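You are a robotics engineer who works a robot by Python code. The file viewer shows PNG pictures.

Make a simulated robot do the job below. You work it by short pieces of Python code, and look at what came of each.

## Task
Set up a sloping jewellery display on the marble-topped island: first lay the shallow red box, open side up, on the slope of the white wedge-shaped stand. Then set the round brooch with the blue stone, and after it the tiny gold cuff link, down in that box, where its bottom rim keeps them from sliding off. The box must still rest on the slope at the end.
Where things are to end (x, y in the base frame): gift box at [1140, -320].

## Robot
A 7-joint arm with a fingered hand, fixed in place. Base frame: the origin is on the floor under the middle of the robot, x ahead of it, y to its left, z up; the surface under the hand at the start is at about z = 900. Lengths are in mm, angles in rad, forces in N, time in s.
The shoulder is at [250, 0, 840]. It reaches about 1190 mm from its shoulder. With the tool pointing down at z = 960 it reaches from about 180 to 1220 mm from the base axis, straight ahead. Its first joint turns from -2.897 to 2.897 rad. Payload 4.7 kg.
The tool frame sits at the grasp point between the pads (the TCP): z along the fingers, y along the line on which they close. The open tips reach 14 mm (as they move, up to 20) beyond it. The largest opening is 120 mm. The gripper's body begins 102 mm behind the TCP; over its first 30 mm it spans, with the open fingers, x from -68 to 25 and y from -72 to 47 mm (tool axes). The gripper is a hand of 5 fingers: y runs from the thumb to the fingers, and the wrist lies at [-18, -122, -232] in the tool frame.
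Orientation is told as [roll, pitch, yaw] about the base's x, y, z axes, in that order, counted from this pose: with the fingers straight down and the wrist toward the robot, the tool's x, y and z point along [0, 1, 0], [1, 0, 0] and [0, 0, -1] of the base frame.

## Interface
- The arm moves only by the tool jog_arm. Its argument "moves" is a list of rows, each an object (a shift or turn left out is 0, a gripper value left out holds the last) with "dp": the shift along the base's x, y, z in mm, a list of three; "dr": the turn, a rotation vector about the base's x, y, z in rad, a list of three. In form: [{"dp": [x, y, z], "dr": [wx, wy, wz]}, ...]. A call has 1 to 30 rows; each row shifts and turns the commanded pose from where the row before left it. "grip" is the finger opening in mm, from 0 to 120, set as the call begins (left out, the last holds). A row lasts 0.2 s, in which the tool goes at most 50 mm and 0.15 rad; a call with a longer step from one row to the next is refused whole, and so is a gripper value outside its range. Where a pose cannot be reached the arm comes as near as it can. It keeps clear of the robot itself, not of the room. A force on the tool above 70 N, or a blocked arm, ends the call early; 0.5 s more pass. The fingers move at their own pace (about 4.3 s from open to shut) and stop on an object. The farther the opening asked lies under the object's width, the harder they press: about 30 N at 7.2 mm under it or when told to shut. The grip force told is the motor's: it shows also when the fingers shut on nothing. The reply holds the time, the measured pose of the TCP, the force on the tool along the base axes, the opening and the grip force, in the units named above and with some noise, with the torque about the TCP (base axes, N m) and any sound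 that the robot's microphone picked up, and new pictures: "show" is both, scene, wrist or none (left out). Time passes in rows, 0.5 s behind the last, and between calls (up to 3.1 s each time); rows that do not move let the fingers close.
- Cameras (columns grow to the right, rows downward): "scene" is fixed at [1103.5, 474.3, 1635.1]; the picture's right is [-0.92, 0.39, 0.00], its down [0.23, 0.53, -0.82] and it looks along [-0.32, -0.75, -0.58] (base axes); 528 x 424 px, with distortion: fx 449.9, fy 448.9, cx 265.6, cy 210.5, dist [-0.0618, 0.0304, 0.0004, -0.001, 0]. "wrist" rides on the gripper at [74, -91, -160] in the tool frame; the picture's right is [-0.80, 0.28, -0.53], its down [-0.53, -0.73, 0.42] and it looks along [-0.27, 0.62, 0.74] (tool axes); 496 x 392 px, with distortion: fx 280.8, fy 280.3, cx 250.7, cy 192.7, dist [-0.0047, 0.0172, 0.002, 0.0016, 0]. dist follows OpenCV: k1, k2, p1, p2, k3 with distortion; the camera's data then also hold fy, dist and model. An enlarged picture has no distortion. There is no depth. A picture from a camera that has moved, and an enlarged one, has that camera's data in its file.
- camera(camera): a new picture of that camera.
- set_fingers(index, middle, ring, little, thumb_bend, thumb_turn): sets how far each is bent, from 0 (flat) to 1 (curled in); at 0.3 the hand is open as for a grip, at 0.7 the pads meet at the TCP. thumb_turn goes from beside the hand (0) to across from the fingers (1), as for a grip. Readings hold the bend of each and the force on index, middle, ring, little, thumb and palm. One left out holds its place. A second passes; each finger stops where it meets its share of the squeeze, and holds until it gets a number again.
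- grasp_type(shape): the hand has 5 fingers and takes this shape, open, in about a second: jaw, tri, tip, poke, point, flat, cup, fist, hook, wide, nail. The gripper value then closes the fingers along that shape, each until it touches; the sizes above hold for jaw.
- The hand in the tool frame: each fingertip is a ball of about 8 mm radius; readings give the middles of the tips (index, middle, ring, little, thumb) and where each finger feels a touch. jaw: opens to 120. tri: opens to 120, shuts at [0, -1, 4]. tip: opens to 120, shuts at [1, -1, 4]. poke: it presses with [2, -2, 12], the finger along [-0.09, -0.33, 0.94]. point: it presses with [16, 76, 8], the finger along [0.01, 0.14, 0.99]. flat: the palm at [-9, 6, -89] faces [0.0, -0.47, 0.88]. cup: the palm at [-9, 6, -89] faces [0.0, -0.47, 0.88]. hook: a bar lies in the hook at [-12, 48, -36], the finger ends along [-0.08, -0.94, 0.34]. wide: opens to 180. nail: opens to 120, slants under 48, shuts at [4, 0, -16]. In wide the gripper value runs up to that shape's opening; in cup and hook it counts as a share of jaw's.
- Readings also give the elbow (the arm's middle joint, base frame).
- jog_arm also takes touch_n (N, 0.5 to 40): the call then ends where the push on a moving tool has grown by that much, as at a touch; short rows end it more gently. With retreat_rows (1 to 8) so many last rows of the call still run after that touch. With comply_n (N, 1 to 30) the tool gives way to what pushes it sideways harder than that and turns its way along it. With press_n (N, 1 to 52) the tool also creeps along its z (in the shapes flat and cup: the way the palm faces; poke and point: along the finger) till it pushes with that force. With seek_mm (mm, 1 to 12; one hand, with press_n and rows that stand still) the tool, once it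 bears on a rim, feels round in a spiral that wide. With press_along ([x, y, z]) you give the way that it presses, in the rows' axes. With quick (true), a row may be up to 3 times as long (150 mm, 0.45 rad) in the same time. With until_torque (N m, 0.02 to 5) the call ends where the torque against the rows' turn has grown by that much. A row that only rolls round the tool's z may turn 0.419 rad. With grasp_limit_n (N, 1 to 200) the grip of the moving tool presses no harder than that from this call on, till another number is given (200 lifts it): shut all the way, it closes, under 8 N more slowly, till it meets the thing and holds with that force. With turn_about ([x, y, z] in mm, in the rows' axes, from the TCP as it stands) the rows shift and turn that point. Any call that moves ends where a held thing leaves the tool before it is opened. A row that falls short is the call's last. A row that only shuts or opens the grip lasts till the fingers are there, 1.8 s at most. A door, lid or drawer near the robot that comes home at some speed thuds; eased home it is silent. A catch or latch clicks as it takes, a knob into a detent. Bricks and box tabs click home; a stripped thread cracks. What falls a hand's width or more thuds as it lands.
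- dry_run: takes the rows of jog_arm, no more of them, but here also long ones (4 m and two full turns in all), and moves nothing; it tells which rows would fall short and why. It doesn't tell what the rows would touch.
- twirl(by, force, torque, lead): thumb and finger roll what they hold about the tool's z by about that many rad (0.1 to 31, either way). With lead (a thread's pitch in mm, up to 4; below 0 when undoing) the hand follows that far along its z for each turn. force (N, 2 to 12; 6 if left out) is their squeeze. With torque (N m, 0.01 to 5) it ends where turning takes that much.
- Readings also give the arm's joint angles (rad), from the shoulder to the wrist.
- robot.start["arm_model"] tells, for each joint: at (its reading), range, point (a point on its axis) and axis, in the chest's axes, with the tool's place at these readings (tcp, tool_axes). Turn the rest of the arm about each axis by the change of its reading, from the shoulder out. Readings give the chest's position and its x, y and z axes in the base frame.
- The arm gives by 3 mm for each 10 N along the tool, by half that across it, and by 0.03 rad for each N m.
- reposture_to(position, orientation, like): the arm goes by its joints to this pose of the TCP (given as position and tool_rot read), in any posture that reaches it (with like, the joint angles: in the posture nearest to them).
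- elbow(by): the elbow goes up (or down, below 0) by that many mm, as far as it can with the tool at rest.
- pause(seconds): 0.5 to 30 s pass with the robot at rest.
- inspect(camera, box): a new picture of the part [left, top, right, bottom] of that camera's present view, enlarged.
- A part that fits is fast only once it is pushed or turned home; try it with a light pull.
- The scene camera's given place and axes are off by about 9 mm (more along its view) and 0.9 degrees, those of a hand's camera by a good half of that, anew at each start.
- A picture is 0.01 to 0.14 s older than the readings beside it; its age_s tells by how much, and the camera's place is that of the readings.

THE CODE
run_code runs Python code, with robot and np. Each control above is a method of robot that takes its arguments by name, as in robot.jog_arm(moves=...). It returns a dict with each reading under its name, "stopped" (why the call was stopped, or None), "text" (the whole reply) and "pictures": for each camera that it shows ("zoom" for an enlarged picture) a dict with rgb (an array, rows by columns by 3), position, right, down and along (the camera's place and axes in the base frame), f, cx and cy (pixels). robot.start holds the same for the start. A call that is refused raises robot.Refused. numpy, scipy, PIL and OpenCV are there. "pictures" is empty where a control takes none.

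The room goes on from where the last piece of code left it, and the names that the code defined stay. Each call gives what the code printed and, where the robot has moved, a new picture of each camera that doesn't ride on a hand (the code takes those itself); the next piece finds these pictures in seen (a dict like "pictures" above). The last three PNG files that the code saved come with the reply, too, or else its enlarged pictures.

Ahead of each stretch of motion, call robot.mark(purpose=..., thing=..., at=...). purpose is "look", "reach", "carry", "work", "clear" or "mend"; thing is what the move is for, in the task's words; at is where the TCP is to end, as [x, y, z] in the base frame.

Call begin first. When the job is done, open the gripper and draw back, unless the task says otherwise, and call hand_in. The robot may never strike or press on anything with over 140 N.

Request:
begin()

```text
The code runs in /workdir/runs/start0.
time_s: 0.0
position: [473.6, -388.0, 1189.5]
tool_rot: [0.0, 0.0, -0.002]
ft_force: [0.5, -0.3, -0.5]
ft_torque: [-0.02, -0.04, -0.01]
grip_width: 119.5
gripper_force: 0.1
shape: jaw
bend: [0.3, 0.3, 0.3, 0.3, 0.3, 0.97]
finger forces: [0.0, 0.0, 0.0, 0.1, 0.0, 0.1]
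fingertips: [[6.7, 68.1, 4.1], [-13.7, 67.9, 5.5], [-32.8, 69.2, 0.2], [-51.5, 66.9, -21.7], [0.0, -68.9, 3.3]]
joint angles: [1.326, -0.152, 0.103, 1.496, 0.625, 1.525, -1.3]
elbow: [248.9, 7.7, 1326.5]
chest position: [251.1, -0.5, 839.3]
chest axes: [[1.0, 0.0, -0.0001], [0.0, 1.0, 0.0001], [0.0001, -0.0001, 1.0]]
at 0 s; pictures: scene
```

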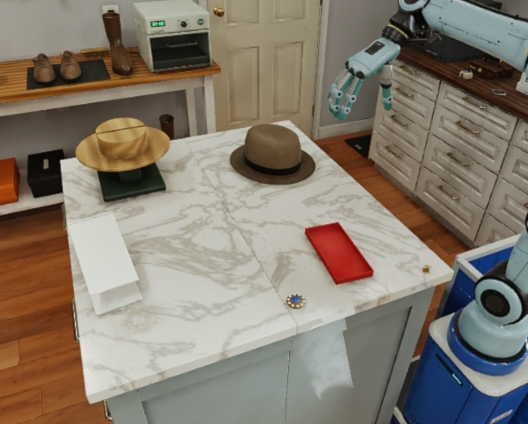

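```python
import numpy as np, cv2
from PIL import Image
print(robot.start.keys())
print(robot.start['arm_model'])
p=robot.start['pictures']['scene']
print({k:v for k,v in p.items() if k!='rgb'})
def save(p,name,sc=1):
    im=Image.fromarray(np.asarray(p['rgb']).astype(np.uint8))
    if sc!=1: im=im.resize((int(im.width*sc),int(im.height*sc)),Image.LANCZOS)
    im.save(name)
Z={}
for n,b in dict(wedge=[50,200,170,320],box=[290,205,390,295],w=None).items():
    if b is None:
        r=robot.camera(camera='wrist'); Z[n]=r['pictures']['wrist']; save(Z[n],n+'.png',2)
    else:
        r=robot.inspect(camera='scene',box=b); Z[n]=r['pictures']['zoom']; save(Z[n],n+'.png')
    print(n,{k:v for k,v in Z[n].items() if k!='rgb'},Z[n]['rgb'].shape)
```

```text
dict_keys(['stopped', 'text', 'time_s', 'position', 'tool_rot', 'ft_force', 'ft_torque', 'grip_width', 'gripper_force', 'shape', 'bend', 'finger forces', 'fingertips', 'joint angles', 'elbow', 'chest position', 'chest axes', 'pictures', 'arm_model'])
{'at': [1.32593, -0.15202, 0.10263, 1.49645, 0.62413, 1.52472, -1.30079], 'range': [[-2.86234, 2.86234], [-1.46608, 2.05949], [-0.45379, 1.65806], [0.03491, 2.56563], [-2.86234, 2.86234], [-2.00713, 2.00713], [-3.00197, 3.00197]], 'point': [[-0.1, 0.0, -159.9], [-0.1, 0.0, 0.1], [-9.0, 35.9, 241.1], [-1.7, 6.4, 486.7], [30.3, -121.7, 546.0], [101.0, -404.8, 582.3], [143.2, -404.8, 526.4]], 'axis': [[0.0001, -0.0001, -1.0], [0.9702, 0.2424, 0.0001], [0.9702, 0.2424, 0.0001], [0.9702, 0.2424, 0.0001], [0.2405, -0.9627, 0.1236], [0.7697, 0.2668, 0.58], [0.6018, -0.0001, -0.7986]], 'slides': [False, False, False, False, False, False, False], 'tcp': [223.5, -387.0, 350.0], 'tool_axes': [[0.0, 1.0, -0.0001], [1.0, 0.0, 0.0], [0.0, -0.0001, -1.0]]}
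{'position': array([1103.5,  474.3, 1635.1]), 'right': array([-0.9207,  0.3903,  0.    ]), 'down': array([ 0.2254,  0.5318, -0.8163]), 'along': array([-0.3186, -0.7516, -0.5776]), 'f': 449.9, 'cx': 265.6, 'cy': 210.5, 'fy': 448.9, 'dist': array([-0.0618,  0.0304,  0.0004, -0.001 ,  0.    ]), 'model': 'radial', 'age_s': 0.021}
wedge {'position': array([1103.5,  474.3, 1635.1]), 'right': array([-0.9207,  0.3903,  0.    ]), 'down': array([ 0.2254,  0.5318, -0.8163]), 'along': array([-0.3186, -0.7516, -0.5776]), 'f': 1567.3, 'cx': 811.6, 'cy': 37.0, 'age_s': 0.021} (425, 528, 3)
box {'position': array([1103.5,  474.3, 1635.1]), 'right': array([-0.9207,  0.3903,  0.    ]), 'down': array([ 0.2254,  0.5318, -0.8163]), 'along': array([-0.3186, -0.7516, -0.5776]), 'f': 2106.2, 'cx': -86.6, 'cy': 25.8, 'age_s': 0.021} (425, 528, 3)
w {'position': array([ 382.4, -314.2, 1350.8]), 'right': array([ 0.281 , -0.8027,  0.526 ]), 'down': array([-0.7317, -0.5339, -0.4238]), 'along': array([ 0.6211, -0.2657, -0.7374]), 'f': 280.8, 'cx': 250.7, 'cy': 192.7, 'fy': 280.3, 'dist': array([-0.0047,  0.0172,  0.002 ,  0.0016,  0.    ]), 'model': 'radial', 'age_s': 0.046} (392, 496, 3)
at 0 s; pictures: wedge.png, box.png, w.png
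```

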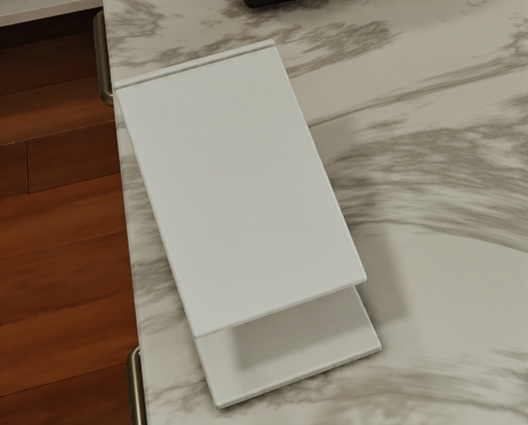

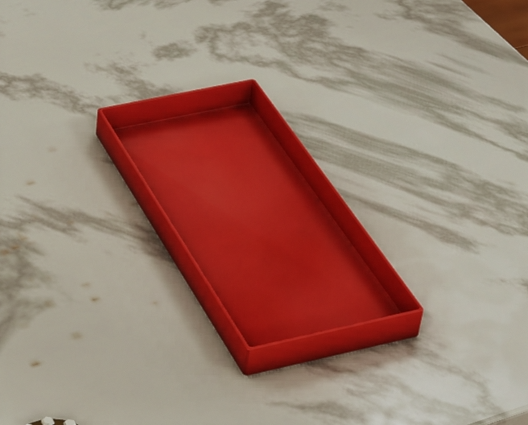

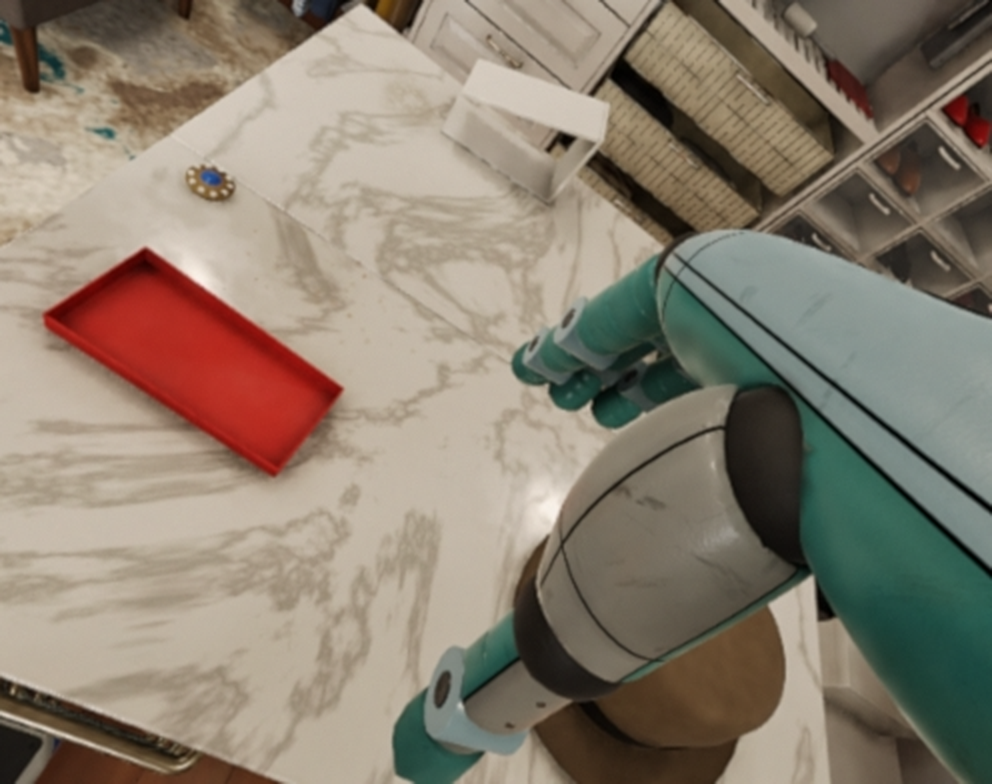

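```python
def zoom(cam,b,n,sc=1):
    r=robot.inspect(camera=cam,box=b); Z[n]=r['pictures']['zoom']; save(Z[n],n+'.png',sc)
    print(n,{k:v for k,v in Z[n].items() if k in('f','cx','cy')},Z[n]['rgb'].shape)
    return Z[n]
zoom('wrist',[210,15,320,110],'wwedge',2)
zoom('scene',[50,200,170,320],'wedge',2)
zoom('wrist',[10,110,185,250],'wbox',2)
```

```text
wwedge {'f': 1139.8, 'cx': 190.3, 'cy': 724.7} (388, 496, 3)
wedge {'f': 1567.3, 'cx': 811.6, 'cy': 37.0} (425, 528, 3)
wbox {'f': 774.7, 'cx': 670.2, 'cy': 229.6} (388, 496, 3)
at 0 s; pictures: wwedge.png, wedge.png, wbox.png
```

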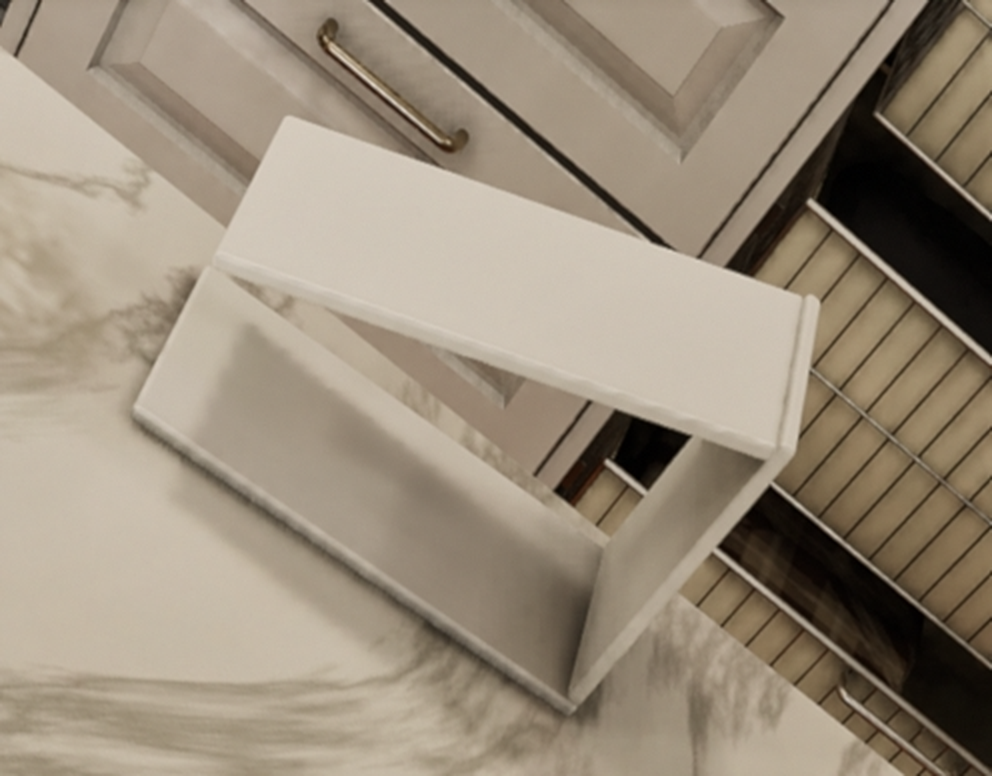

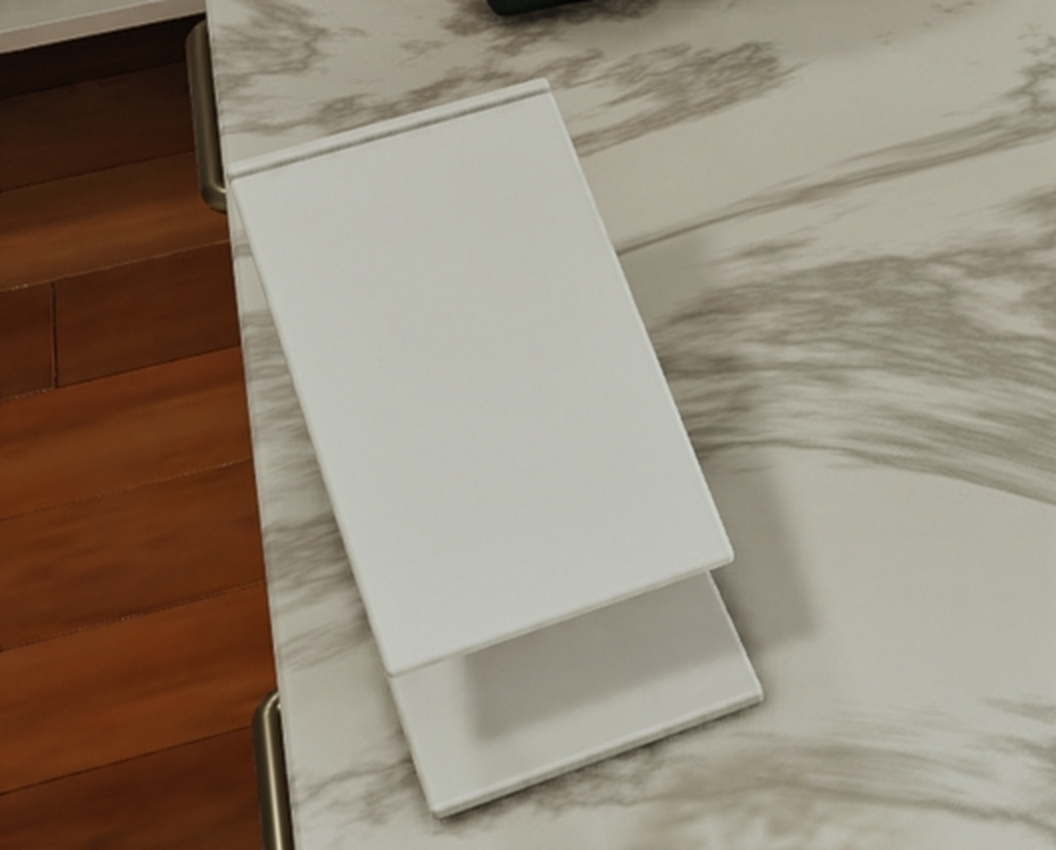

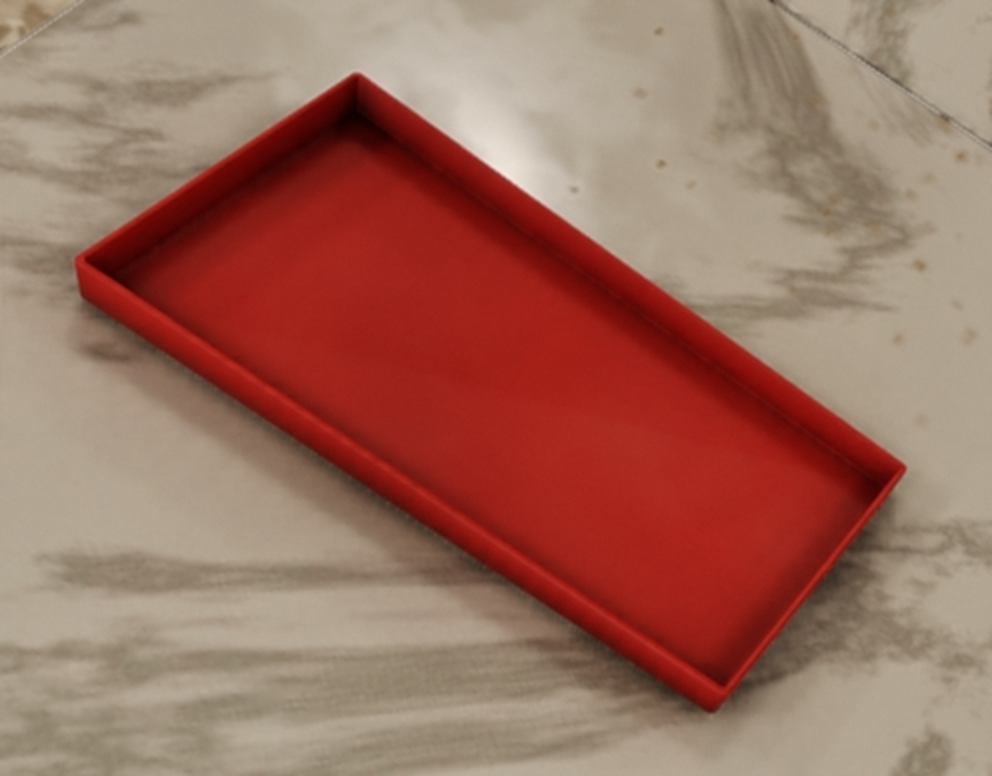

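```python
def ray(p,u,v,sc=1):
    u=(u+0.5)/sc-0.5; v=(v+0.5)/sc-0.5
    f=p['f']; fy=p.get('fy',f)
    if 'dist' in p:
        K=np.array([[f,0,p['cx']],[0,fy,p['cy']],[0,0,1]])
        x,y=cv2.undistortPoints(np.array([[[u,v]]],float),K,np.array(p['dist'],float))[0,0]
    else:
        x=(u-p['cx'])/f; y=(v-p['cy'])/fy
    d=x*np.array(p['right'])+y*np.array(p['down'])+np.array(p['along'])
    return np.array(p['position'],float), d/np.linalg.norm(d)
def onz(p,u,v,z,sc=1):
    o,d=ray(p,u,v,sc); return o+d*(z-o[2])/d[2]
def tri(*rays):
    A=np.zeros((3,3));b=np.zeros(3)
    for o,d in rays:
        M=np.eye(3)-np.outer(d,d);A+=M;b+=M@o
    X=np.linalg.solve(A,b)
    return X,[round(float(np.linalg.norm(np.cross(X-o,d))),1) for o,d in rays]
def proj(p,X,sc=1):
    X=np.atleast_2d(X)-np.array(p['position'])
    c=np.stack([X@p['right'],X@p['down'],X@p['along']],1)
    f=p['f']; fy=p.get('fy',f)
    K=np.array([[f,0,p['cx']],[0,fy,p['cy']],[0,0,1]])
    uv=cv2.projectPoints(c,np.zeros(3),np.zeros(3),K,np.array(p.get('dist',np.zeros(5)),float))[0][:,0]
    return (uv+0.5)*sc-0.5
np.set_printoptions(precision=1,suppress=True)
W={'top near +y':((733,558),(215,257)),'top far +y':((390,673),(287,116)),'lip near':((546,80),(790,450)),'lip far':((227,166),(815,297)),'base near +y top':((762,695),(134,408))}
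for k,(a,b) in W.items():
    print(k,tri(ray(Z['wedge'],*a,2),ray(Z['wwedge'],*b,2)))
B={'rim -x+y':((422,310),(77,260)),'rim +x+y':((248,348),(357,72)),'rim +x-y':((98,109),(906,467)),'rim -x-y':((254,80),(725,693))}
for k,(a,b) in B.items():
    print(k,tri(ray(Z['box'],*a,1),ray(Z['wbox'],*b,2)))
zoom('scene',[276,285,316,317],'br',2)
zoom('scene',[407,253,447,285],'cl',2)
zoom('wrist',[85,75,125,107],'wbr',2)
```

```text
top near +y (array([1080.3, -266. ,  962. ]), [4.7, 4.7])
top far +y (array([1180.7, -256. ,  962.2]), [5.2, 5.2])
lip near (array([1099.9, -444.2, 1026.4]), [6.6, 6.6])
lip far (array([1200. , -433.9, 1026.5]), [7.3, 7.3])
base near +y top (array([1080.8, -267.9,  901.5]), [4.5, 4.5])
rim -x+y (array([ 571.5, -136.1,  918.3]), [0.1, 0.1])
rim +x+y (array([ 663.7, -145.6,  918.2]), [1.0, 1.0])
rim +x-y (array([ 645.7, -337.1,  921.5]), [3.0, 3.0])
rim -x-y (array([ 553.1, -327. ,  922.6]), [1.9, 1.9])
br {'f': 5888.7, 'cx': -135.8, 'cy': -978.5} (425, 528, 3)
cl {'f': 5766.6, 'cx': -1826.0, 'cy': -546.3} (425, 528, 3)
wbr {'f': 3387.4, 'cx': 2011.2, 'cy': 1427.8} (388, 496, 3)
at 0 s; pictures: br.png, cl.png, wbr.png
```

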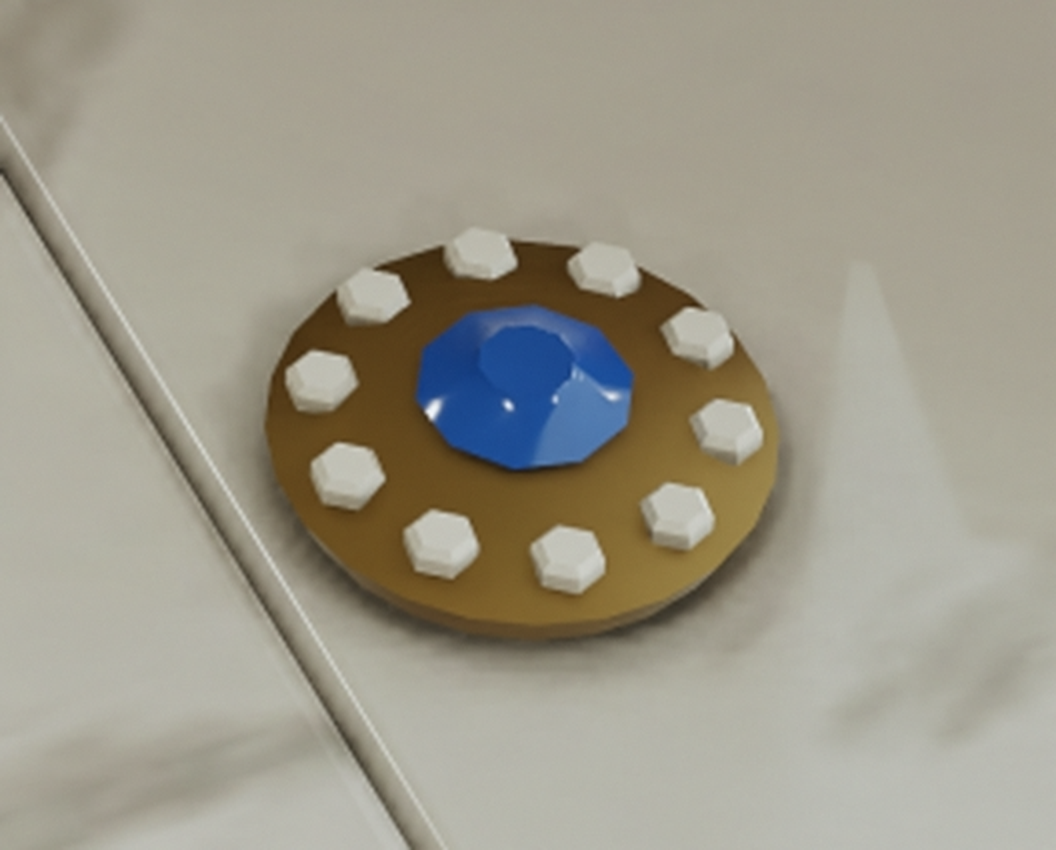

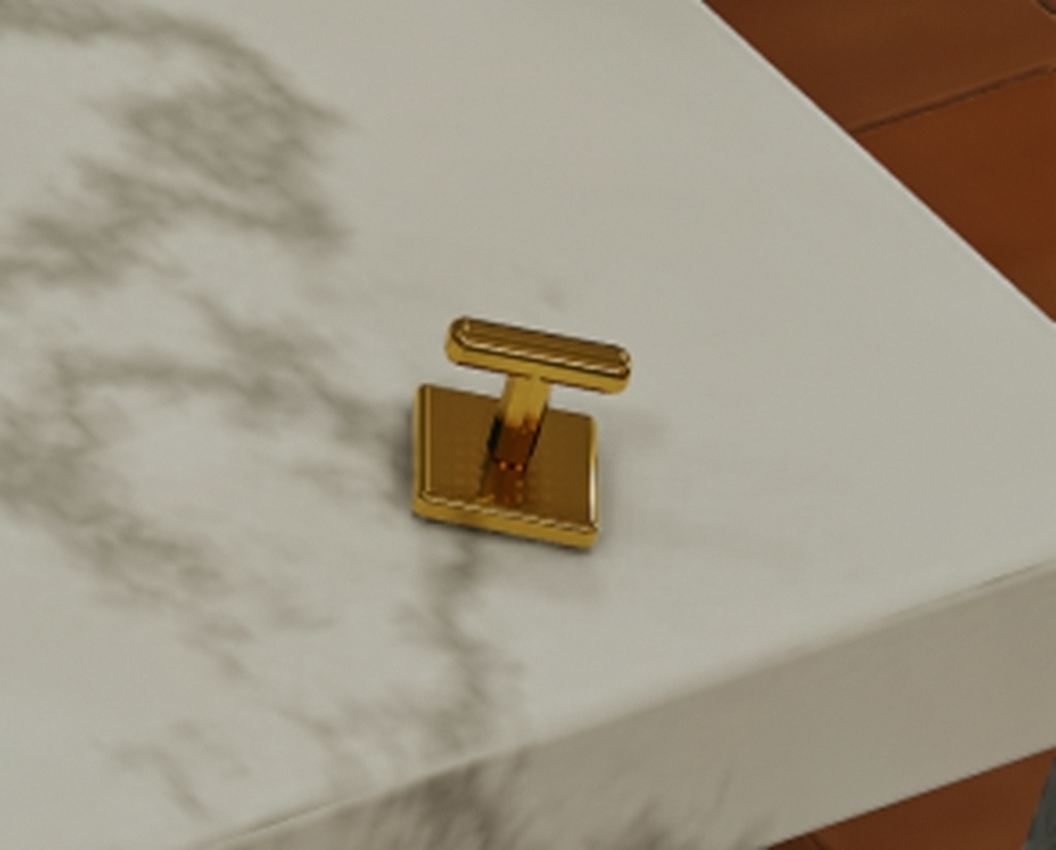

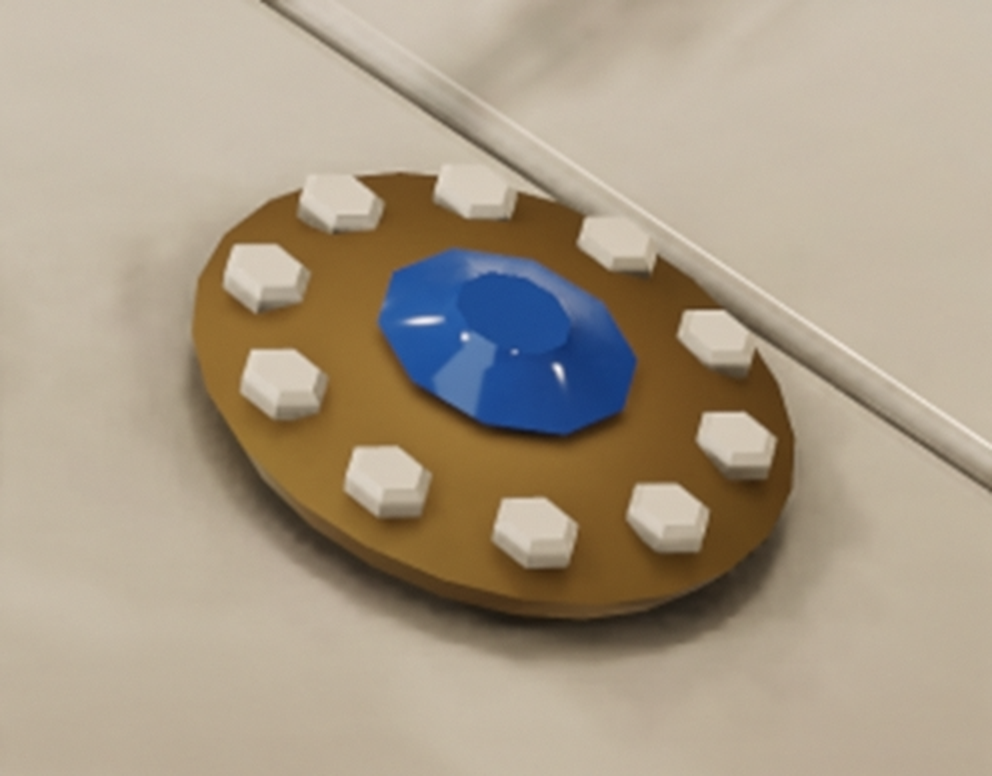

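```python
np.set_printoptions(precision=3,suppress=True)
for n in ['w','wwedge','wbox','wbr']:
    print(n,Z[n]['position'],Z[n]['along'],Z[n]['right'])
def tiles(cam,boxes):
    return [robot.inspect(camera=cam,box=[int(x) for x in b])['pictures']['zoom'] for b in boxes]
ST=tiles('scene',[[x,y,x+150,y+120] for x in (50,185,320) for y in (110,210,300)])
WT0=tiles('wrist',[[x,y,x+170,y+134] for x in (0,160) for y in (0,125,255)])
X0,X1,Y0,Y1=380,1240,-800,0
def ortho(ts,z=900,res=1.0,ext=None,fix=None):
    x0,x1,y0,y1=ext or (X0,X1,Y0,Y1)
    xs=np.arange(x0,x1,res); ys=np.arange(y1,y0,-res)
    G=np.stack(list(np.meshgrid(xs,ys))+[np.full((len(ys),len(xs)),float(z))],-1)
    out=np.zeros(G.shape,np.float32); best=np.zeros(G.shape[:2])
    for p in ts:
        if fix: p=fix(p)
        D=G-p['position']; zc=D@p['along']
        u=p['f']*(D@p['right'])/zc+p['cx']; v=p.get('fy',p['f'])*(D@p['down'])/zc+p['cy']
        h,w=p['rgb'].shape[:2]
        m=np.minimum(np.minimum(u,w-1-u),np.minimum(v,h-1-v))*(zc>0)
        im=cv2.remap(np.asarray(p['rgb']).astype(np.float32),u.astype(np.float32),v.astype(np.float32),cv2.INTER_LINEAR)
        s=m>best; out[s]=im[s]; best[s]=m[s]
    return out
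OS=ortho(ST); OW=ortho(WT0)
Image.fromarray(OS.astype(np.uint8)).save('os.png');Image.fromarray(OW.astype(np.uint8)).save('ow.png')
zoom('scene',[315,45,415,125],'hand',2)
```

```text
w [ 382.4 -314.2 1350.8] [ 0.621 -0.266 -0.737] [ 0.281 -0.803  0.526]
wwedge [ 382.4 -314.2 1350.8] [ 0.621 -0.266 -0.737] [ 0.281 -0.803  0.526]
wbox [ 382.4 -314.2 1350.8] [ 0.621 -0.266 -0.737] [ 0.281 -0.803  0.526]
wbr [ 382.4 -314.2 1350.8] [ 0.621 -0.266 -0.737] [ 0.281 -0.803  0.526]
hand {'f': 2320.7, 'cx': -255.4, 'cy': 868.4} (425, 528, 3)
at 0 s; pictures: os.png, ow.png, hand.png
```

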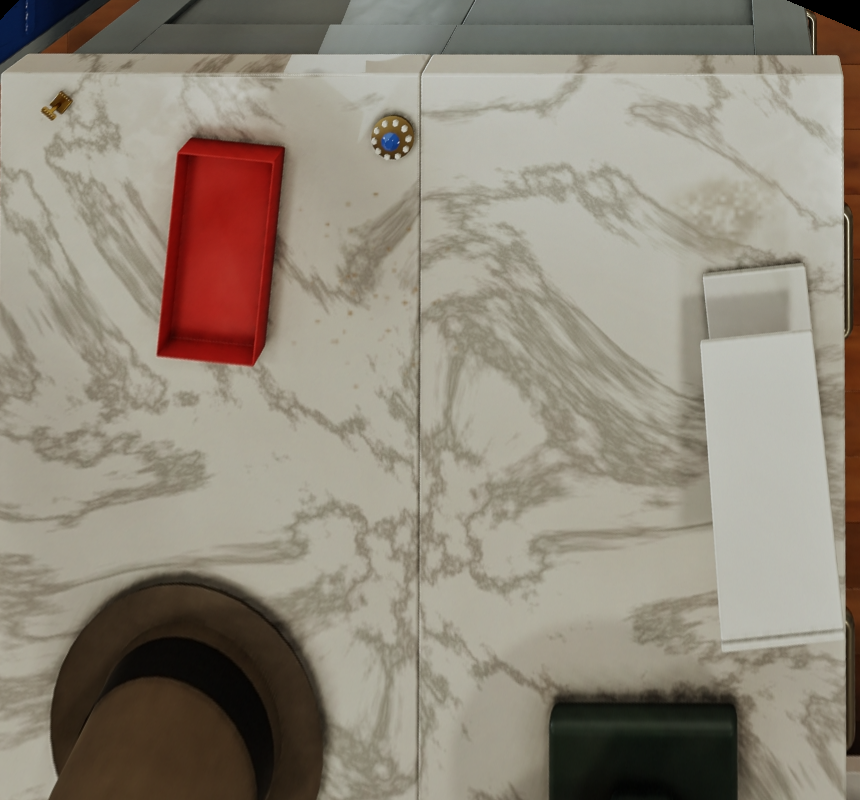

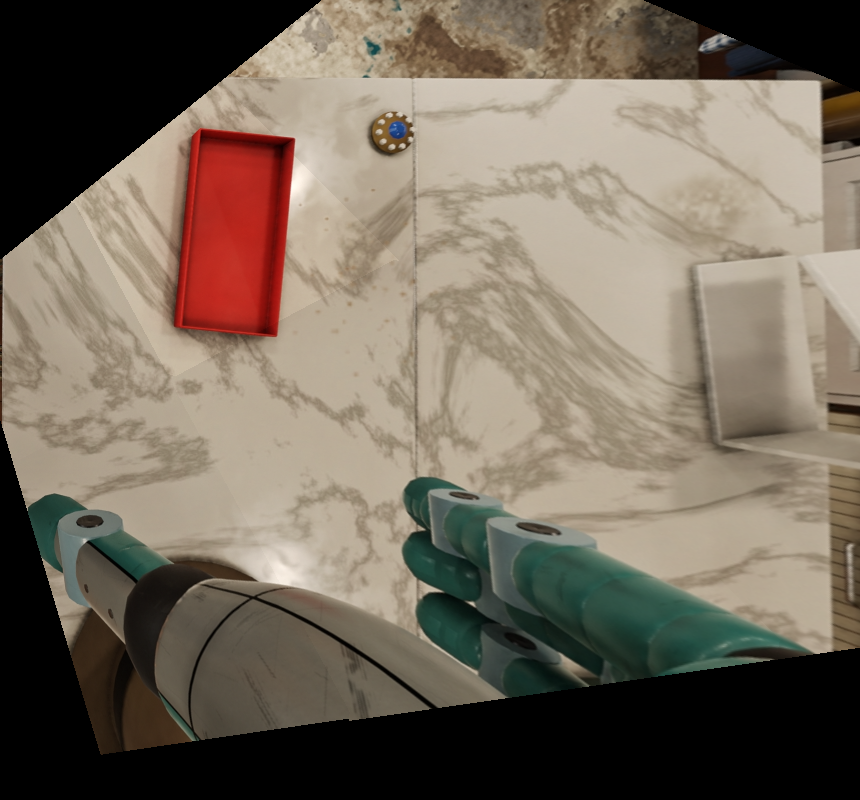

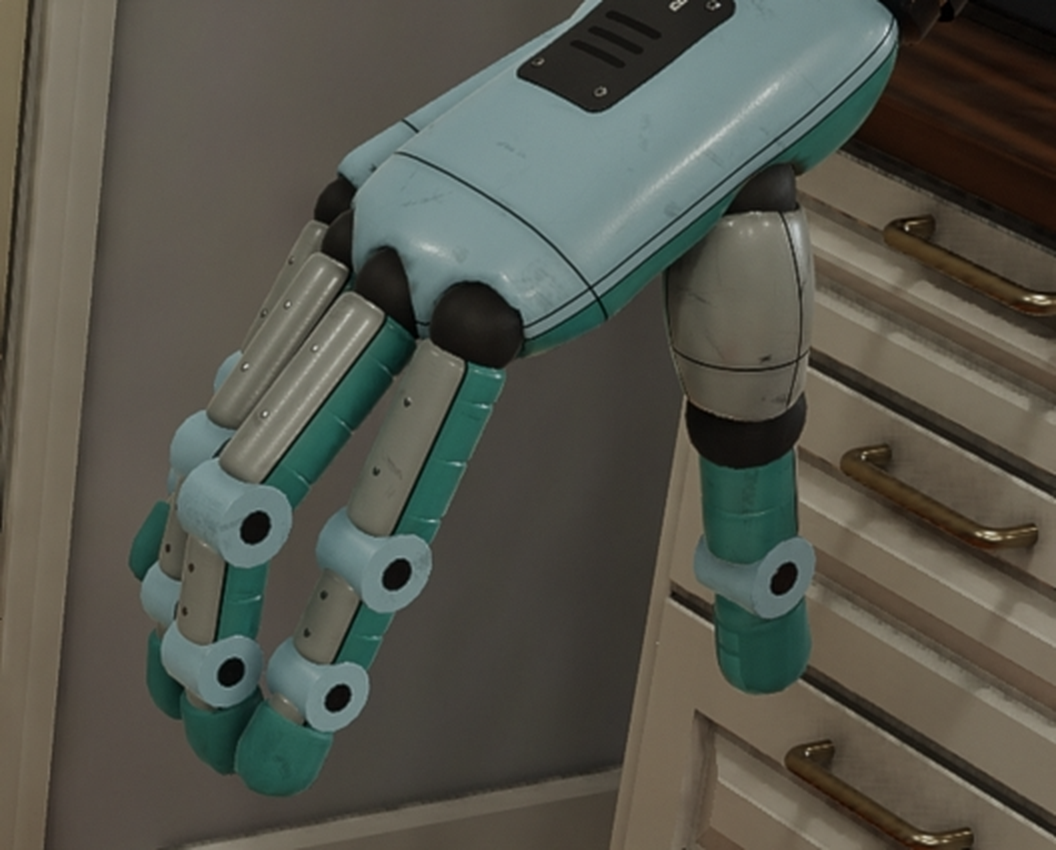

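```python
from scipy.spatial.transform import Rotation as Rot
from scipy.optimize import least_squares
from PIL import ImageDraw
R0=np.array([[0,1,0],[1,0,0],[0,0,-1]],float).T
def Rtool(rpy): return Rot.from_euler('xyz',rpy).as_matrix()@R0
def tipsW(r): return np.array(r['position'])+np.array(r['fingertips'])@Rtool(r['tool_rot']).T
def overlay(p,pts,name,sc=2,rad=None,lines=None):
    im=Image.fromarray(np.asarray(p['rgb']).astype(np.uint8)); im=im.resize((im.width*sc,im.height*sc),Image.LANCZOS)
    d=ImageDraw.Draw(im)
    if pts is not None:
      for X in np.atleast_2d(pts):
        u,v=proj(p,X,sc)[0]
        d.ellipse([u-2,v-2,u+2,v+2],fill=(255,0,255))
        if rad:
            w=X-p['position']; w/=np.linalg.norm(w); a=np.cross(w,[0.3,0.2,1]);a/=np.linalg.norm(a);b=np.cross(w,a)
            t=np.linspace(0,2*np.pi,40); c=proj(p,X+rad*(np.outer(np.cos(t),a)+np.outer(np.sin(t),b)),sc)
            d.line([tuple(q) for q in c],fill=(255,255,0))
    for L in lines or []:
        d.line([tuple(q) for q in proj(p,np.array(L,float),sc)],fill=(0,255,255))
    im.save(name)
s0=robot.start
zoom('wrist',[240,140,340,220],'wf',2); zoom('wrist',[180,312,280,392],'wt',2)
overlay(Z['hand'],tipsW(s0),'a.png',rad=8)
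overlay(Z['wf'],tipsW(s0),'b.png',rad=8)
overlay(Z['wt'],tipsW(s0),'c.png',rad=8)
Rt=Rtool(s0['tool_rot']); p=Z['w']
print(Rt.T@(p['position']-s0['position']),Rt.T@p['right'],Rt.T@p['down'],Rt.T@p['along'])
```

```text
wf {'f': 1357.7, 'cx': 58.1, 'cy': 255.7} (388, 496, 3)
wt {'f': 1374.6, 'cx': 349.7, 'cy': -583.5} (388, 496, 3)
[  73.617  -91.347 -161.3  ] [-0.802  0.283 -0.526] [-0.535 -0.731  0.424] [-0.264  0.622  0.737]
at 0 s; pictures: a.png, b.png, c.png
```

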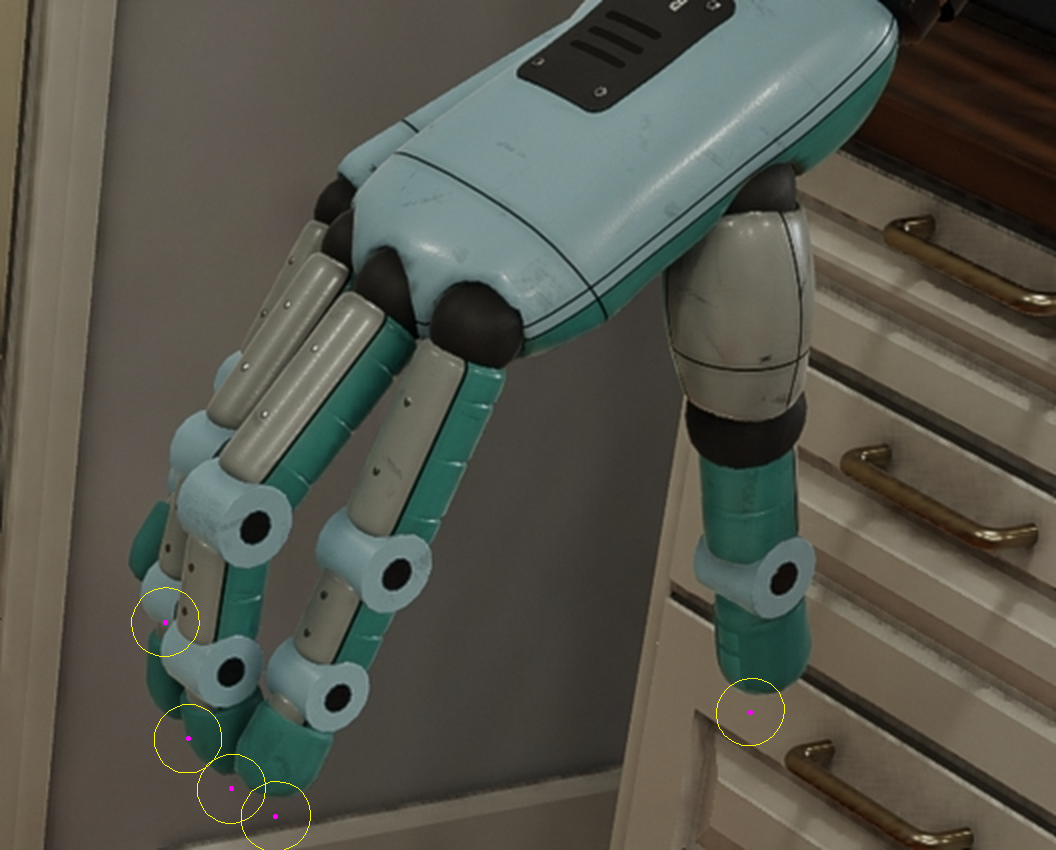

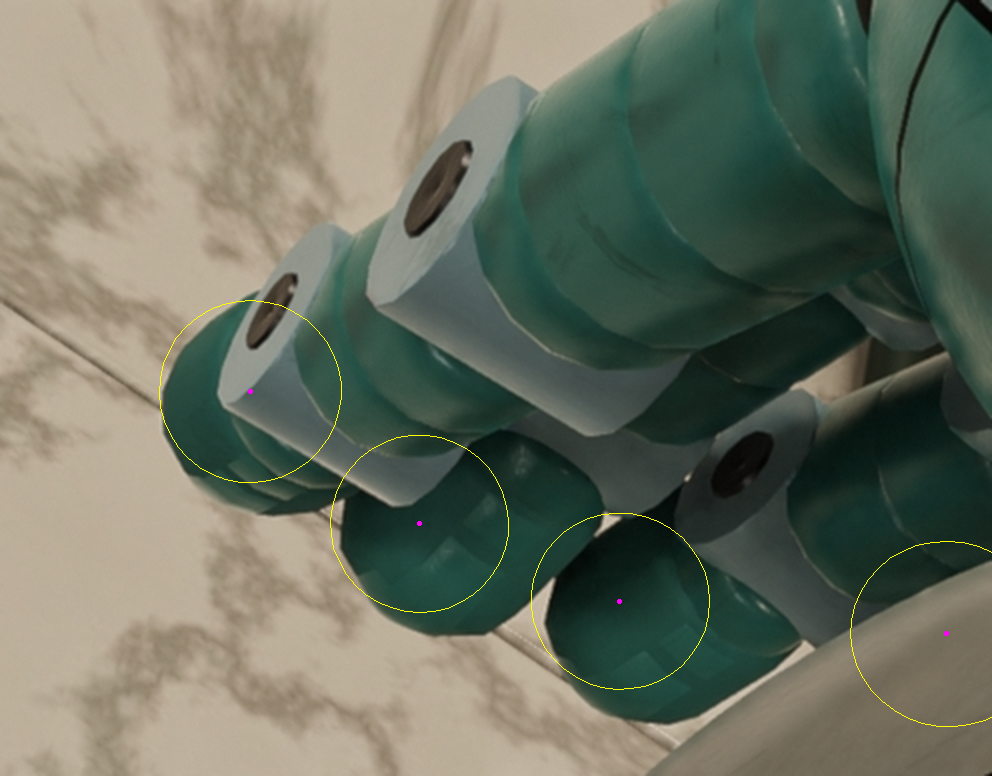

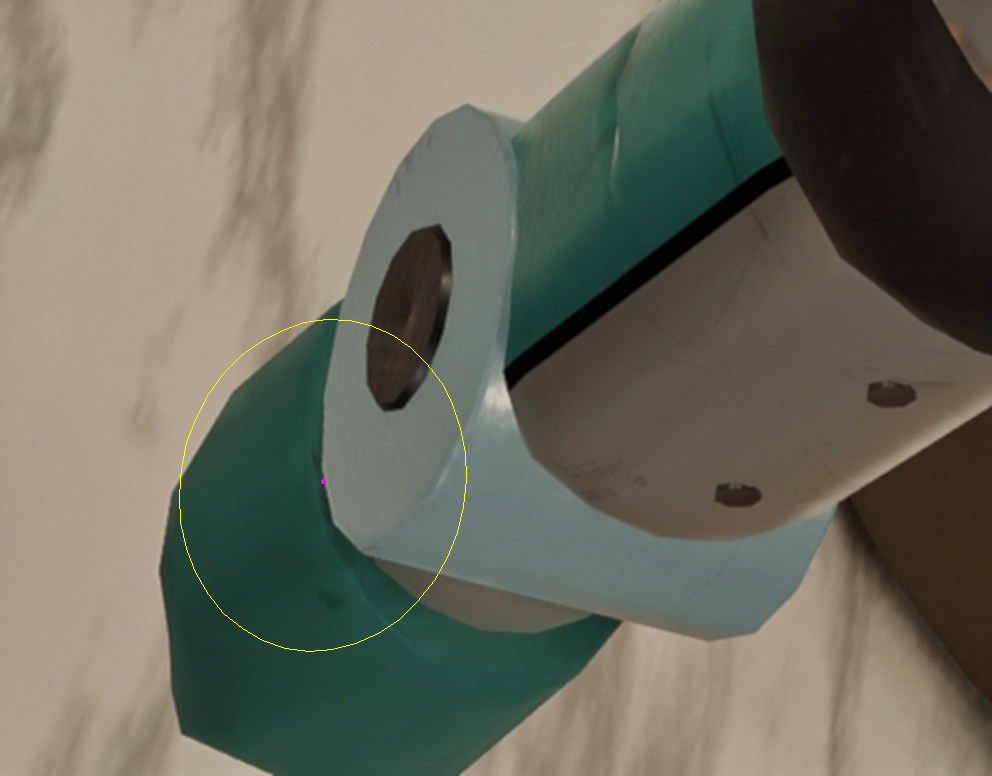

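```python
def camR(p):
    M=np.stack([p['right'],p['down'],p['along']],1); U,_,V=np.linalg.svd(M); return U@V
# calibration state: corrections in the camera's own frame (t mm, rotvec rad)
CAL=dict(scene=np.zeros(6),wrist=np.zeros(6),z=900.,pose={})
def corr(p,c,e=None):
    R=camR(p); o=np.array(p['position'])+R@c[:3]; R=R@Rot.from_rotvec(c[3:]).as_matrix()
    if e is not None: o=o+e[:3]; R=Rot.from_rotvec(e[3:]).as_matrix()@R
    return o,R
def isscene(p): return np.linalg.norm(np.array(p['position'])-[1103.5,474.3,1635.1])<1
def key(p): return tuple(np.round(p['position'],1))
def F(p,C=None):
    C=C or CAL
    o,R=corr(p,C['scene']) if isscene(p) else corr(p,C['wrist'],C['pose'].get(key(p)))
    q=dict(p); q.update(position=o,right=R[:,0],down=R[:,1],along=R[:,2]); return q
def nrm(p,X):
    D=np.atleast_2d(X)-p['position']; return np.stack([D@p['right'],D@p['down']],1)/(D@p['along'])[:,None]
def pixn(p,u,v,sc=1):
    o,d=ray(p,u,v,sc); return nrm(p,o+d)[0]
def hp(im):
    g=cv2.cvtColor(im.astype(np.float32),cv2.COLOR_RGB2GRAY); g=np.log(g+10)
    return cv2.GaussianBlur(g,(0,0),1.2)-cv2.GaussianBlur(g,(0,0),8)
def marble(im):
    s=im.max(2); return (s>85)&((s-im.min(2))<0.36*s)&(im[...,0]>=im[...,2])
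def match(tA,tB,h=24,sr=30,step=30,th=0.75,ext=None,res=1.0):
    ext=ext or (X0,X1,Y0,Y1); z=CAL['z']
    A=ortho(tA,z,res,ext,F);B=ortho(tB,z,res,ext,F); a=hp(A);b=hp(B);ma=marble(A);mb=marble(B); out=[]
    for v in range(h,a.shape[0]-h,step):
        for u in range(h,a.shape[1]-h,step):
            x=ext[0]+u*res;y=ext[3]-v*res
            if y>-100 or x<405 or x>1190 or (x>1030 and y<-235): continue
            if ma[v-h:v+h,u-h:u+h].mean()<0.995: continue
            t=a[v-h:v+h,u-h:u+h]
            if t.std()<0.015: continue
            gy,gx=np.gradient(t); ev=np.linalg.eigvalsh([[np.sum(gx*gx),np.sum(gx*gy)],[np.sum(gx*gy),np.sum(gy*gy)]])
            if ev[0]/ev[1]<0.2: continue
            u0=max(0,u-h-sr);v0=max(0,v-h-sr)
            r=cv2.matchTemplate(b[v0:v+h+sr,u0:u+h+sr],t,cv2.TM_CCOEFF_NORMED)
            j,i=np.unravel_index(r.argmax(),r.shape)
            if r[j,i]<th or i in(0,r.shape[1]-1) or j in(0,r.shape[0]-1): continue
            if mb[v0+j:v0+j+2*h,u0+i:u0+i+2*h].mean()<0.99: continue
            di=0.5*(r[j,i-1]-r[j,i+1])/(r[j,i-1]-2*r[j,i]+r[j,i+1]);dj=0.5*(r[j-1,i]-r[j+1,i])/(r[j-1,i]-2*r[j,i]+r[j+1,i])
            out.append([x,y,ext[0]+(u0+i+di+h)*res,ext[3]-(v0+j+dj+h)*res])
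    out=np.array(out).reshape(-1,4); zz=np.full((len(out),1),z)
    return dict(a=tA[0],b=tB[0],na=nrm(F(tA[0]),np.hstack([out[:,:2],zz])),nb=nrm(F(tB[0]),np.hstack([out[:,2:],zz])),raw=out)
M=[match(ST,WT0)]
print(len(M[0]['raw']))
tw=tipsW(s0)
K=[(Z['hand'],pixn(Z['hand'],280,758,2),tw[0],1.5),(Z['hand'],pixn(Z['hand'],762,655,2),tw[4],2),
   (Z['wf'],pixn(Z['wf'],265,412,2),tw[0],1.5),(Z['wf'],pixn(Z['wf'],438,541,2),tw[1],1.5),(Z['wf'],pixn(Z['wf'],640,624,2),tw[2],1.5),(Z['wt'],pixn(Z['wt'],335,590,2),tw[4],2.5)]
PAIR=[]
def dirs(q,n):
    d=n[:,:1]*q['right']+n[:,1:]*q['down']+q['along']; return d/np.linalg.norm(d,axis=1)[:,None]
for k,(a,b) in W.items(): PAIR.append((Z['wedge'],pixn(Z['wedge'],*a,2),Z['wwedge'],pixn(Z['wwedge'],*b,2)))
ZP=[900,4]
def BA():
    keys=sorted({key(p) for m in M for p in (m['a'],m['b']) if not isscene(p)})
    def un(x): return dict(scene=x[:6],wrist=x[6:12],z=x[12],pose={k:x[13+6*i:19+6*i] for i,k in enumerate(keys)})
    def res(x,verbose=False):
        C=un(x); r=[x[:3]/[5,5,8],x[3:6]/0.009,x[6:9]/[3,3,5],x[9:12]/0.0055,[(x[12]-ZP[0])/ZP[1]]]
        for k in keys: r+= [C['pose'][k][:3]/0.6,C['pose'][k][3:]/0.0015]
        for m in M:
            P=[]
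            for p,n in((m['a'],m['na']),(m['b'],m['nb'])):
                q=F(p,C); d=dirs(q,n); P.append(q['position']+d*((C['z']-q['position'][2])/d[:,2])[:,None])
            e=(P[0]-P[1])[:,:2].ravel(); 
            if verbose: print('match',len(e)//2,'med',np.median(abs(e)),'max',abs(e).max())
            e=e/0.4; r.append(e/(1+(e/2)**2)**0.25)
        for p,n,X,s in K:
            q=F(p,C); e=(nrm(q,X)[0]-n)*((X-q['position'])@q['along']); r.append(e/s)
            if verbose: print('K',e)
        for pa,na,pb,nb in PAIR:
            qa=F(pa,C);qb=F(pb,C); c=np.cross(dirs(qa,na[None])[0],dirs(qb,nb[None])[0]); e=(qa['position']-qb['position'])@c/np.linalg.norm(c); r.append([e/1.2])
            if verbose: print('pair',round(e,2))
        return np.concatenate(r)
    x0=np.concatenate([CAL['scene'],CAL['wrist'],[CAL['z']]]+[CAL['pose'].get(k,np.zeros(6)) for k in keys])
    s=least_squares(res,x0,x_scale='jac'); res(s.x,True); CAL.update(un(s.x))
    sd=np.sqrt(np.diag(np.linalg.inv(s.jac.T@s.jac)))
    print('scene',CAL['scene'],'wrist',CAL['wrist'],'z',CAL['z']); print('sd',sd[:13])
BA(); M=[match(ST,WT0,sr=6,step=24)]; BA()
np.set_printoptions(precision=1,suppress=True)
for k,(a,b) in W.items(): print(k,tri(ray(F(Z['wedge']),*a,2),ray(F(Z['wwedge']),*b,2)))
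for k,(a,b) in B.items(): print(k,tri(ray(F(Z['box']),*a,1),ray(F(Z['wbox']),*b,2)))
print('stone top',tri(ray(F(Z['br']),526,360,2),ray(F(Z['wbr']),513,313,2)))
print('disc top',tri(ray(F(Z['br']),523,432,2),ray(F(Z['wbr']),494,388,2)))
print('cuff',[onz(F(Z['cl']),u,v,CAL['z'],2) for u,v in((413,517),(595,549))])
```

```text
123
match 123 med 0.2150278354029922 max 18.040038342561957
K [ 0.001 -0.067]
K [-0.115  0.391]
K [0.217 0.427]
K [0.132 0.754]
K [0.291 0.213]
K [-0.013 -2.758]
pair -0.93
pair -0.94
pair -0.2
pair 0.46
pair -0.78
scene [-3.426  0.642 17.99  -0.01   0.007 -0.008] wrist [ 1.224 -0.078  1.997  0.009 -0.011  0.005] z 899.7883030831994
sd [3.486 1.838 5.941 0.001 0.003 0.002 0.966 1.045 1.6   0.002 0.002 0.003
 1.899]
match 184 med 0.07498590060011168 max 2.582270931872813
K [ 0.099 -0.202]
K [-0.378  0.325]
K [0.166 0.49 ]
K [0.035 0.775]
K [0.139 0.206]
K [ 0.095 -3.212]
pair -0.98
pair -1.0
pair -0.25
pair 0.4
pair -0.81
scene [-4.276  1.476 14.688 -0.01   0.007 -0.008] wrist [ 1.274 -0.144  1.229  0.009 -0.011  0.005] z 898.814920434274
sd [3.489 1.759 5.928 0.001 0.003 0.002 0.952 1.042 1.596 0.002 0.002 0.003
 1.899]
top near +y (array([1077.9, -254.7,  962.4]), [0.5, 0.5])
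top far +y (array([1175.7, -244.2,  963.5]), [0.5, 0.5])
lip near (array([1096.8, -432.5, 1023. ]), [0.2, 0.2])
lip far (array([1194.6, -421.3, 1023.7]), [0.1, 0.1])
base near +y top (array([1078. , -255.8,  902.7]), [0.4, 0.4])
rim -x+y (array([ 575.2, -127.6,  916. ]), [0.1, 0.1])
rim +x+y (array([ 667.3, -136.6,  916.7]), [0.0, 0.0])
rim +x-y (array([ 649. , -328.6,  916.2]), [0.1, 0.1])
rim -x-y (array([ 556.5, -319.6,  916. ]), [0.4, 0.4])
stone top (array([ 775. , -123.9,  910.6]), [0.2, 0.2])
disc top (array([ 774.9, -123.6,  902.3]), [0.1, 0.1])
cuff [array([458.6, -91.6, 898.8]), array([446.1, -82. , 898.8])]
at 0 s; pictures: none, as the robot has not moved
```

```python
for a,b in (((549,92),(777,447)),((231,180),(804,296))): print(tri(ray(F(Z['wedge']),*a,2),ray(F(Z['wwedge']),*b,2)))
LAST=[s0]
def rep(r):
    LAST[0]=r
    print('t',r['time_s'],'pos',r['position'],'rot',r['tool_rot'],'F',r['ft_force'],'w',r['grip_width'],'gf',r['gripper_force'],'stopped',r['stopped'])
    print('  ff',r['finger forces'],'tips',r['fingertips'],'q',r['joint angles'],'elbow',r['elbow'])
    for k in r:
        if k not in s0: print('  ',k,r[k])
    return r
def RR(rpy): return Rot.from_euler('xyz',rpy)
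def rows(pts,rot=None,v=45,w=0.12,blend=60,start=None,ramp=3,rspan=(0,1),endv=None):
    p0,r0=start or (LAST[0]['position'],LAST[0]['tool_rot'])
    P=[np.array(p0,float)]+[np.array(p,float) for p in pts]; C=[P[0]]
    for i in range(1,len(P)-1):
        a=P[i-1]-P[i];b=P[i+1]-P[i]; la=np.linalg.norm(a);lb=np.linalg.norm(b)
        A=P[i]+a/la*min(blend,la*0.5);Bq=P[i]+b/lb*min(blend,lb*0.5)
        C+=[(1-t)**2*A+2*t*(1-t)*P[i]+t*t*Bq for t in np.linspace(0,1,20)]
    C.append(P[-1]); C=np.array(C); s=np.r_[0,np.cumsum(np.linalg.norm(np.diff(C,axis=0),axis=1))]
    rv=np.zeros(3) if rot is None else ((rot if isinstance(rot,Rot) else RR(rot))*RR(r0).inv()).as_rotvec()
    for n in range(1,200):
        k=np.arange(n); sp=np.minimum(1,np.minimum((k+1)/(ramp+1),(n-k)/(ramp+1))); u=np.r_[0,np.cumsum(sp)]/sp.sum()
        ur=np.clip((u-rspan[0])/(rspan[1]-rspan[0]),0,1)
        if np.diff(u).max()*s[-1]<=v and np.diff(ur).max()*np.linalg.norm(rv)<=w: break
    Q=np.stack([np.interp(u*s[-1],s,C[:,i]) for i in range(3)],1)
    return [dict(dp=[float(x) for x in d],dr=[float(x) for x in rv*e]) for d,e in zip(np.diff(Q,axis=0),np.diff(ur))]
def legs(L,start=None):
    p,r=start or (LAST[0]['position'],LAST[0]['tool_rot']); out=[]
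    for q,s in L:
        out.append(dict(dp=[float(x) for x in np.array(q)-p],dr=[float(x) for x in (RR(s)*RR(r).inv()).as_rotvec()])); p,r=np.array(q,float),s
    return out
sl=[-0.32,0,0.108]
print(Rtool(sl))
d=robot.dry_run(moves=legs([([612,-222,970],[0,0,-0.097]),([612,-222,918],[0,0,-0.097]),([640,-230,1050],[0,0,-0.097]),([1133,-300,1070],sl),([1135,-315,1008],sl),([1133,-300,1070],sl),([775,-124,980],[0,0,0]),([775,-124,900],[0,0,0]),([1130,-260,1050],sl),([447,-93,1000],[0,0,-0.6]),([447,-93,900],[0,0,-0.6])]))
print(d['text'])
```

```text
(array([1096.8, -428.7, 1020.9]), [0.3, 0.3])
(array([1194.5, -417.9, 1021.2]), [0.4, 0.4])
[[-0.1  1.   0. ]
 [ 0.9  0.1 -0.3]
 [-0.3  0.  -0.9]]
every row is in reach
fingertips at the last pose, as now bent (base frame): [[507.0, -125.0, 896.0], [496.0, -141.0, 895.0], [485.0, -158.0, 900.0], [474.0, -172.0, 922.0], [390.0, -53.0, 897.0]]
at 0 s; pictures: scene
```

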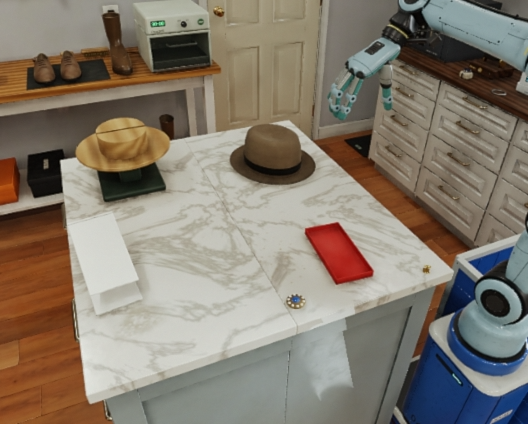

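```python
robot.mark(purpose='reach',thing='shallow red box',at=[612,-224,919])
r1=rep(robot.jog_arm(moves=rows([[606,-232,1040],[612.4,-224,958]],[0,0,-0.097]),grip=110))
WB=[[x,y,x+190,y+150] for x in (0,150) for y in (0,120,240)]
WT1=tiles('wrist',WB)
Z['w1']=robot.camera(camera='wrist')['pictures']['wrist']
BOX=np.array([[575.2,-127.6,916.2],[667.3,-136.6,916.2],[649,-328.6,916.2],[556.5,-319.6,916.2],[575.2,-127.6,916.2]])
overlay(F(Z['w1']),tipsW(r1),'a.png',rad=8,lines=[BOX])
zoom('scene',[280,175,400,295],'h1')
overlay(F(Z['h1']),tipsW(r1),'b.png',rad=8,lines=[BOX])
print([key(p) for p in WT1])
```

```text
t 2.8 pos [612.6, -224.6, 958.6] rot [0.0, 0.003, -0.095] F [-0.5, -0.3, -0.3] w 111.7 gf 0.1 stopped None
  ff [0.0, 0.0, 0.0, 0.0, 0.0, 0.0] tips [[6.9, 64.3, 5.1], [-13.2, 63.5, 5.1], [-33.1, 63.4, -0.1], [-49.6, 58.9, -18.0], [-0.1, -63.9, 3.9]] q [0.764, -0.443, 0.344, 2.037, 0.571, 0.757, -1.002] elbow [186.5, 58.9, 1305.3]
   joints allow a turn about the tool's z of [0.349, -2.443]
h1 {'f': 1578.2, 'cx': 0.9, 'cy': 125.5} (425, 528, 3)
[(np.float64(530.6), np.float64(-142.4), np.float64(1117.8)), (np.float64(530.6), np.float64(-142.4), np.float64(1117.8)), (np.float64(530.6), np.float64(-142.4), np.float64(1117.8)), (np.float64(530.6), np.float64(-142.4), np.float64(1117.8)), (np.float64(530.6), np.float64(-142.4), np.float64(1117.8)), (np.float64(530.6), np.float64(-142.4), np.float64(1117.8))]
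at 3 s; pictures: scene, a.png, h1.png, b.png
```

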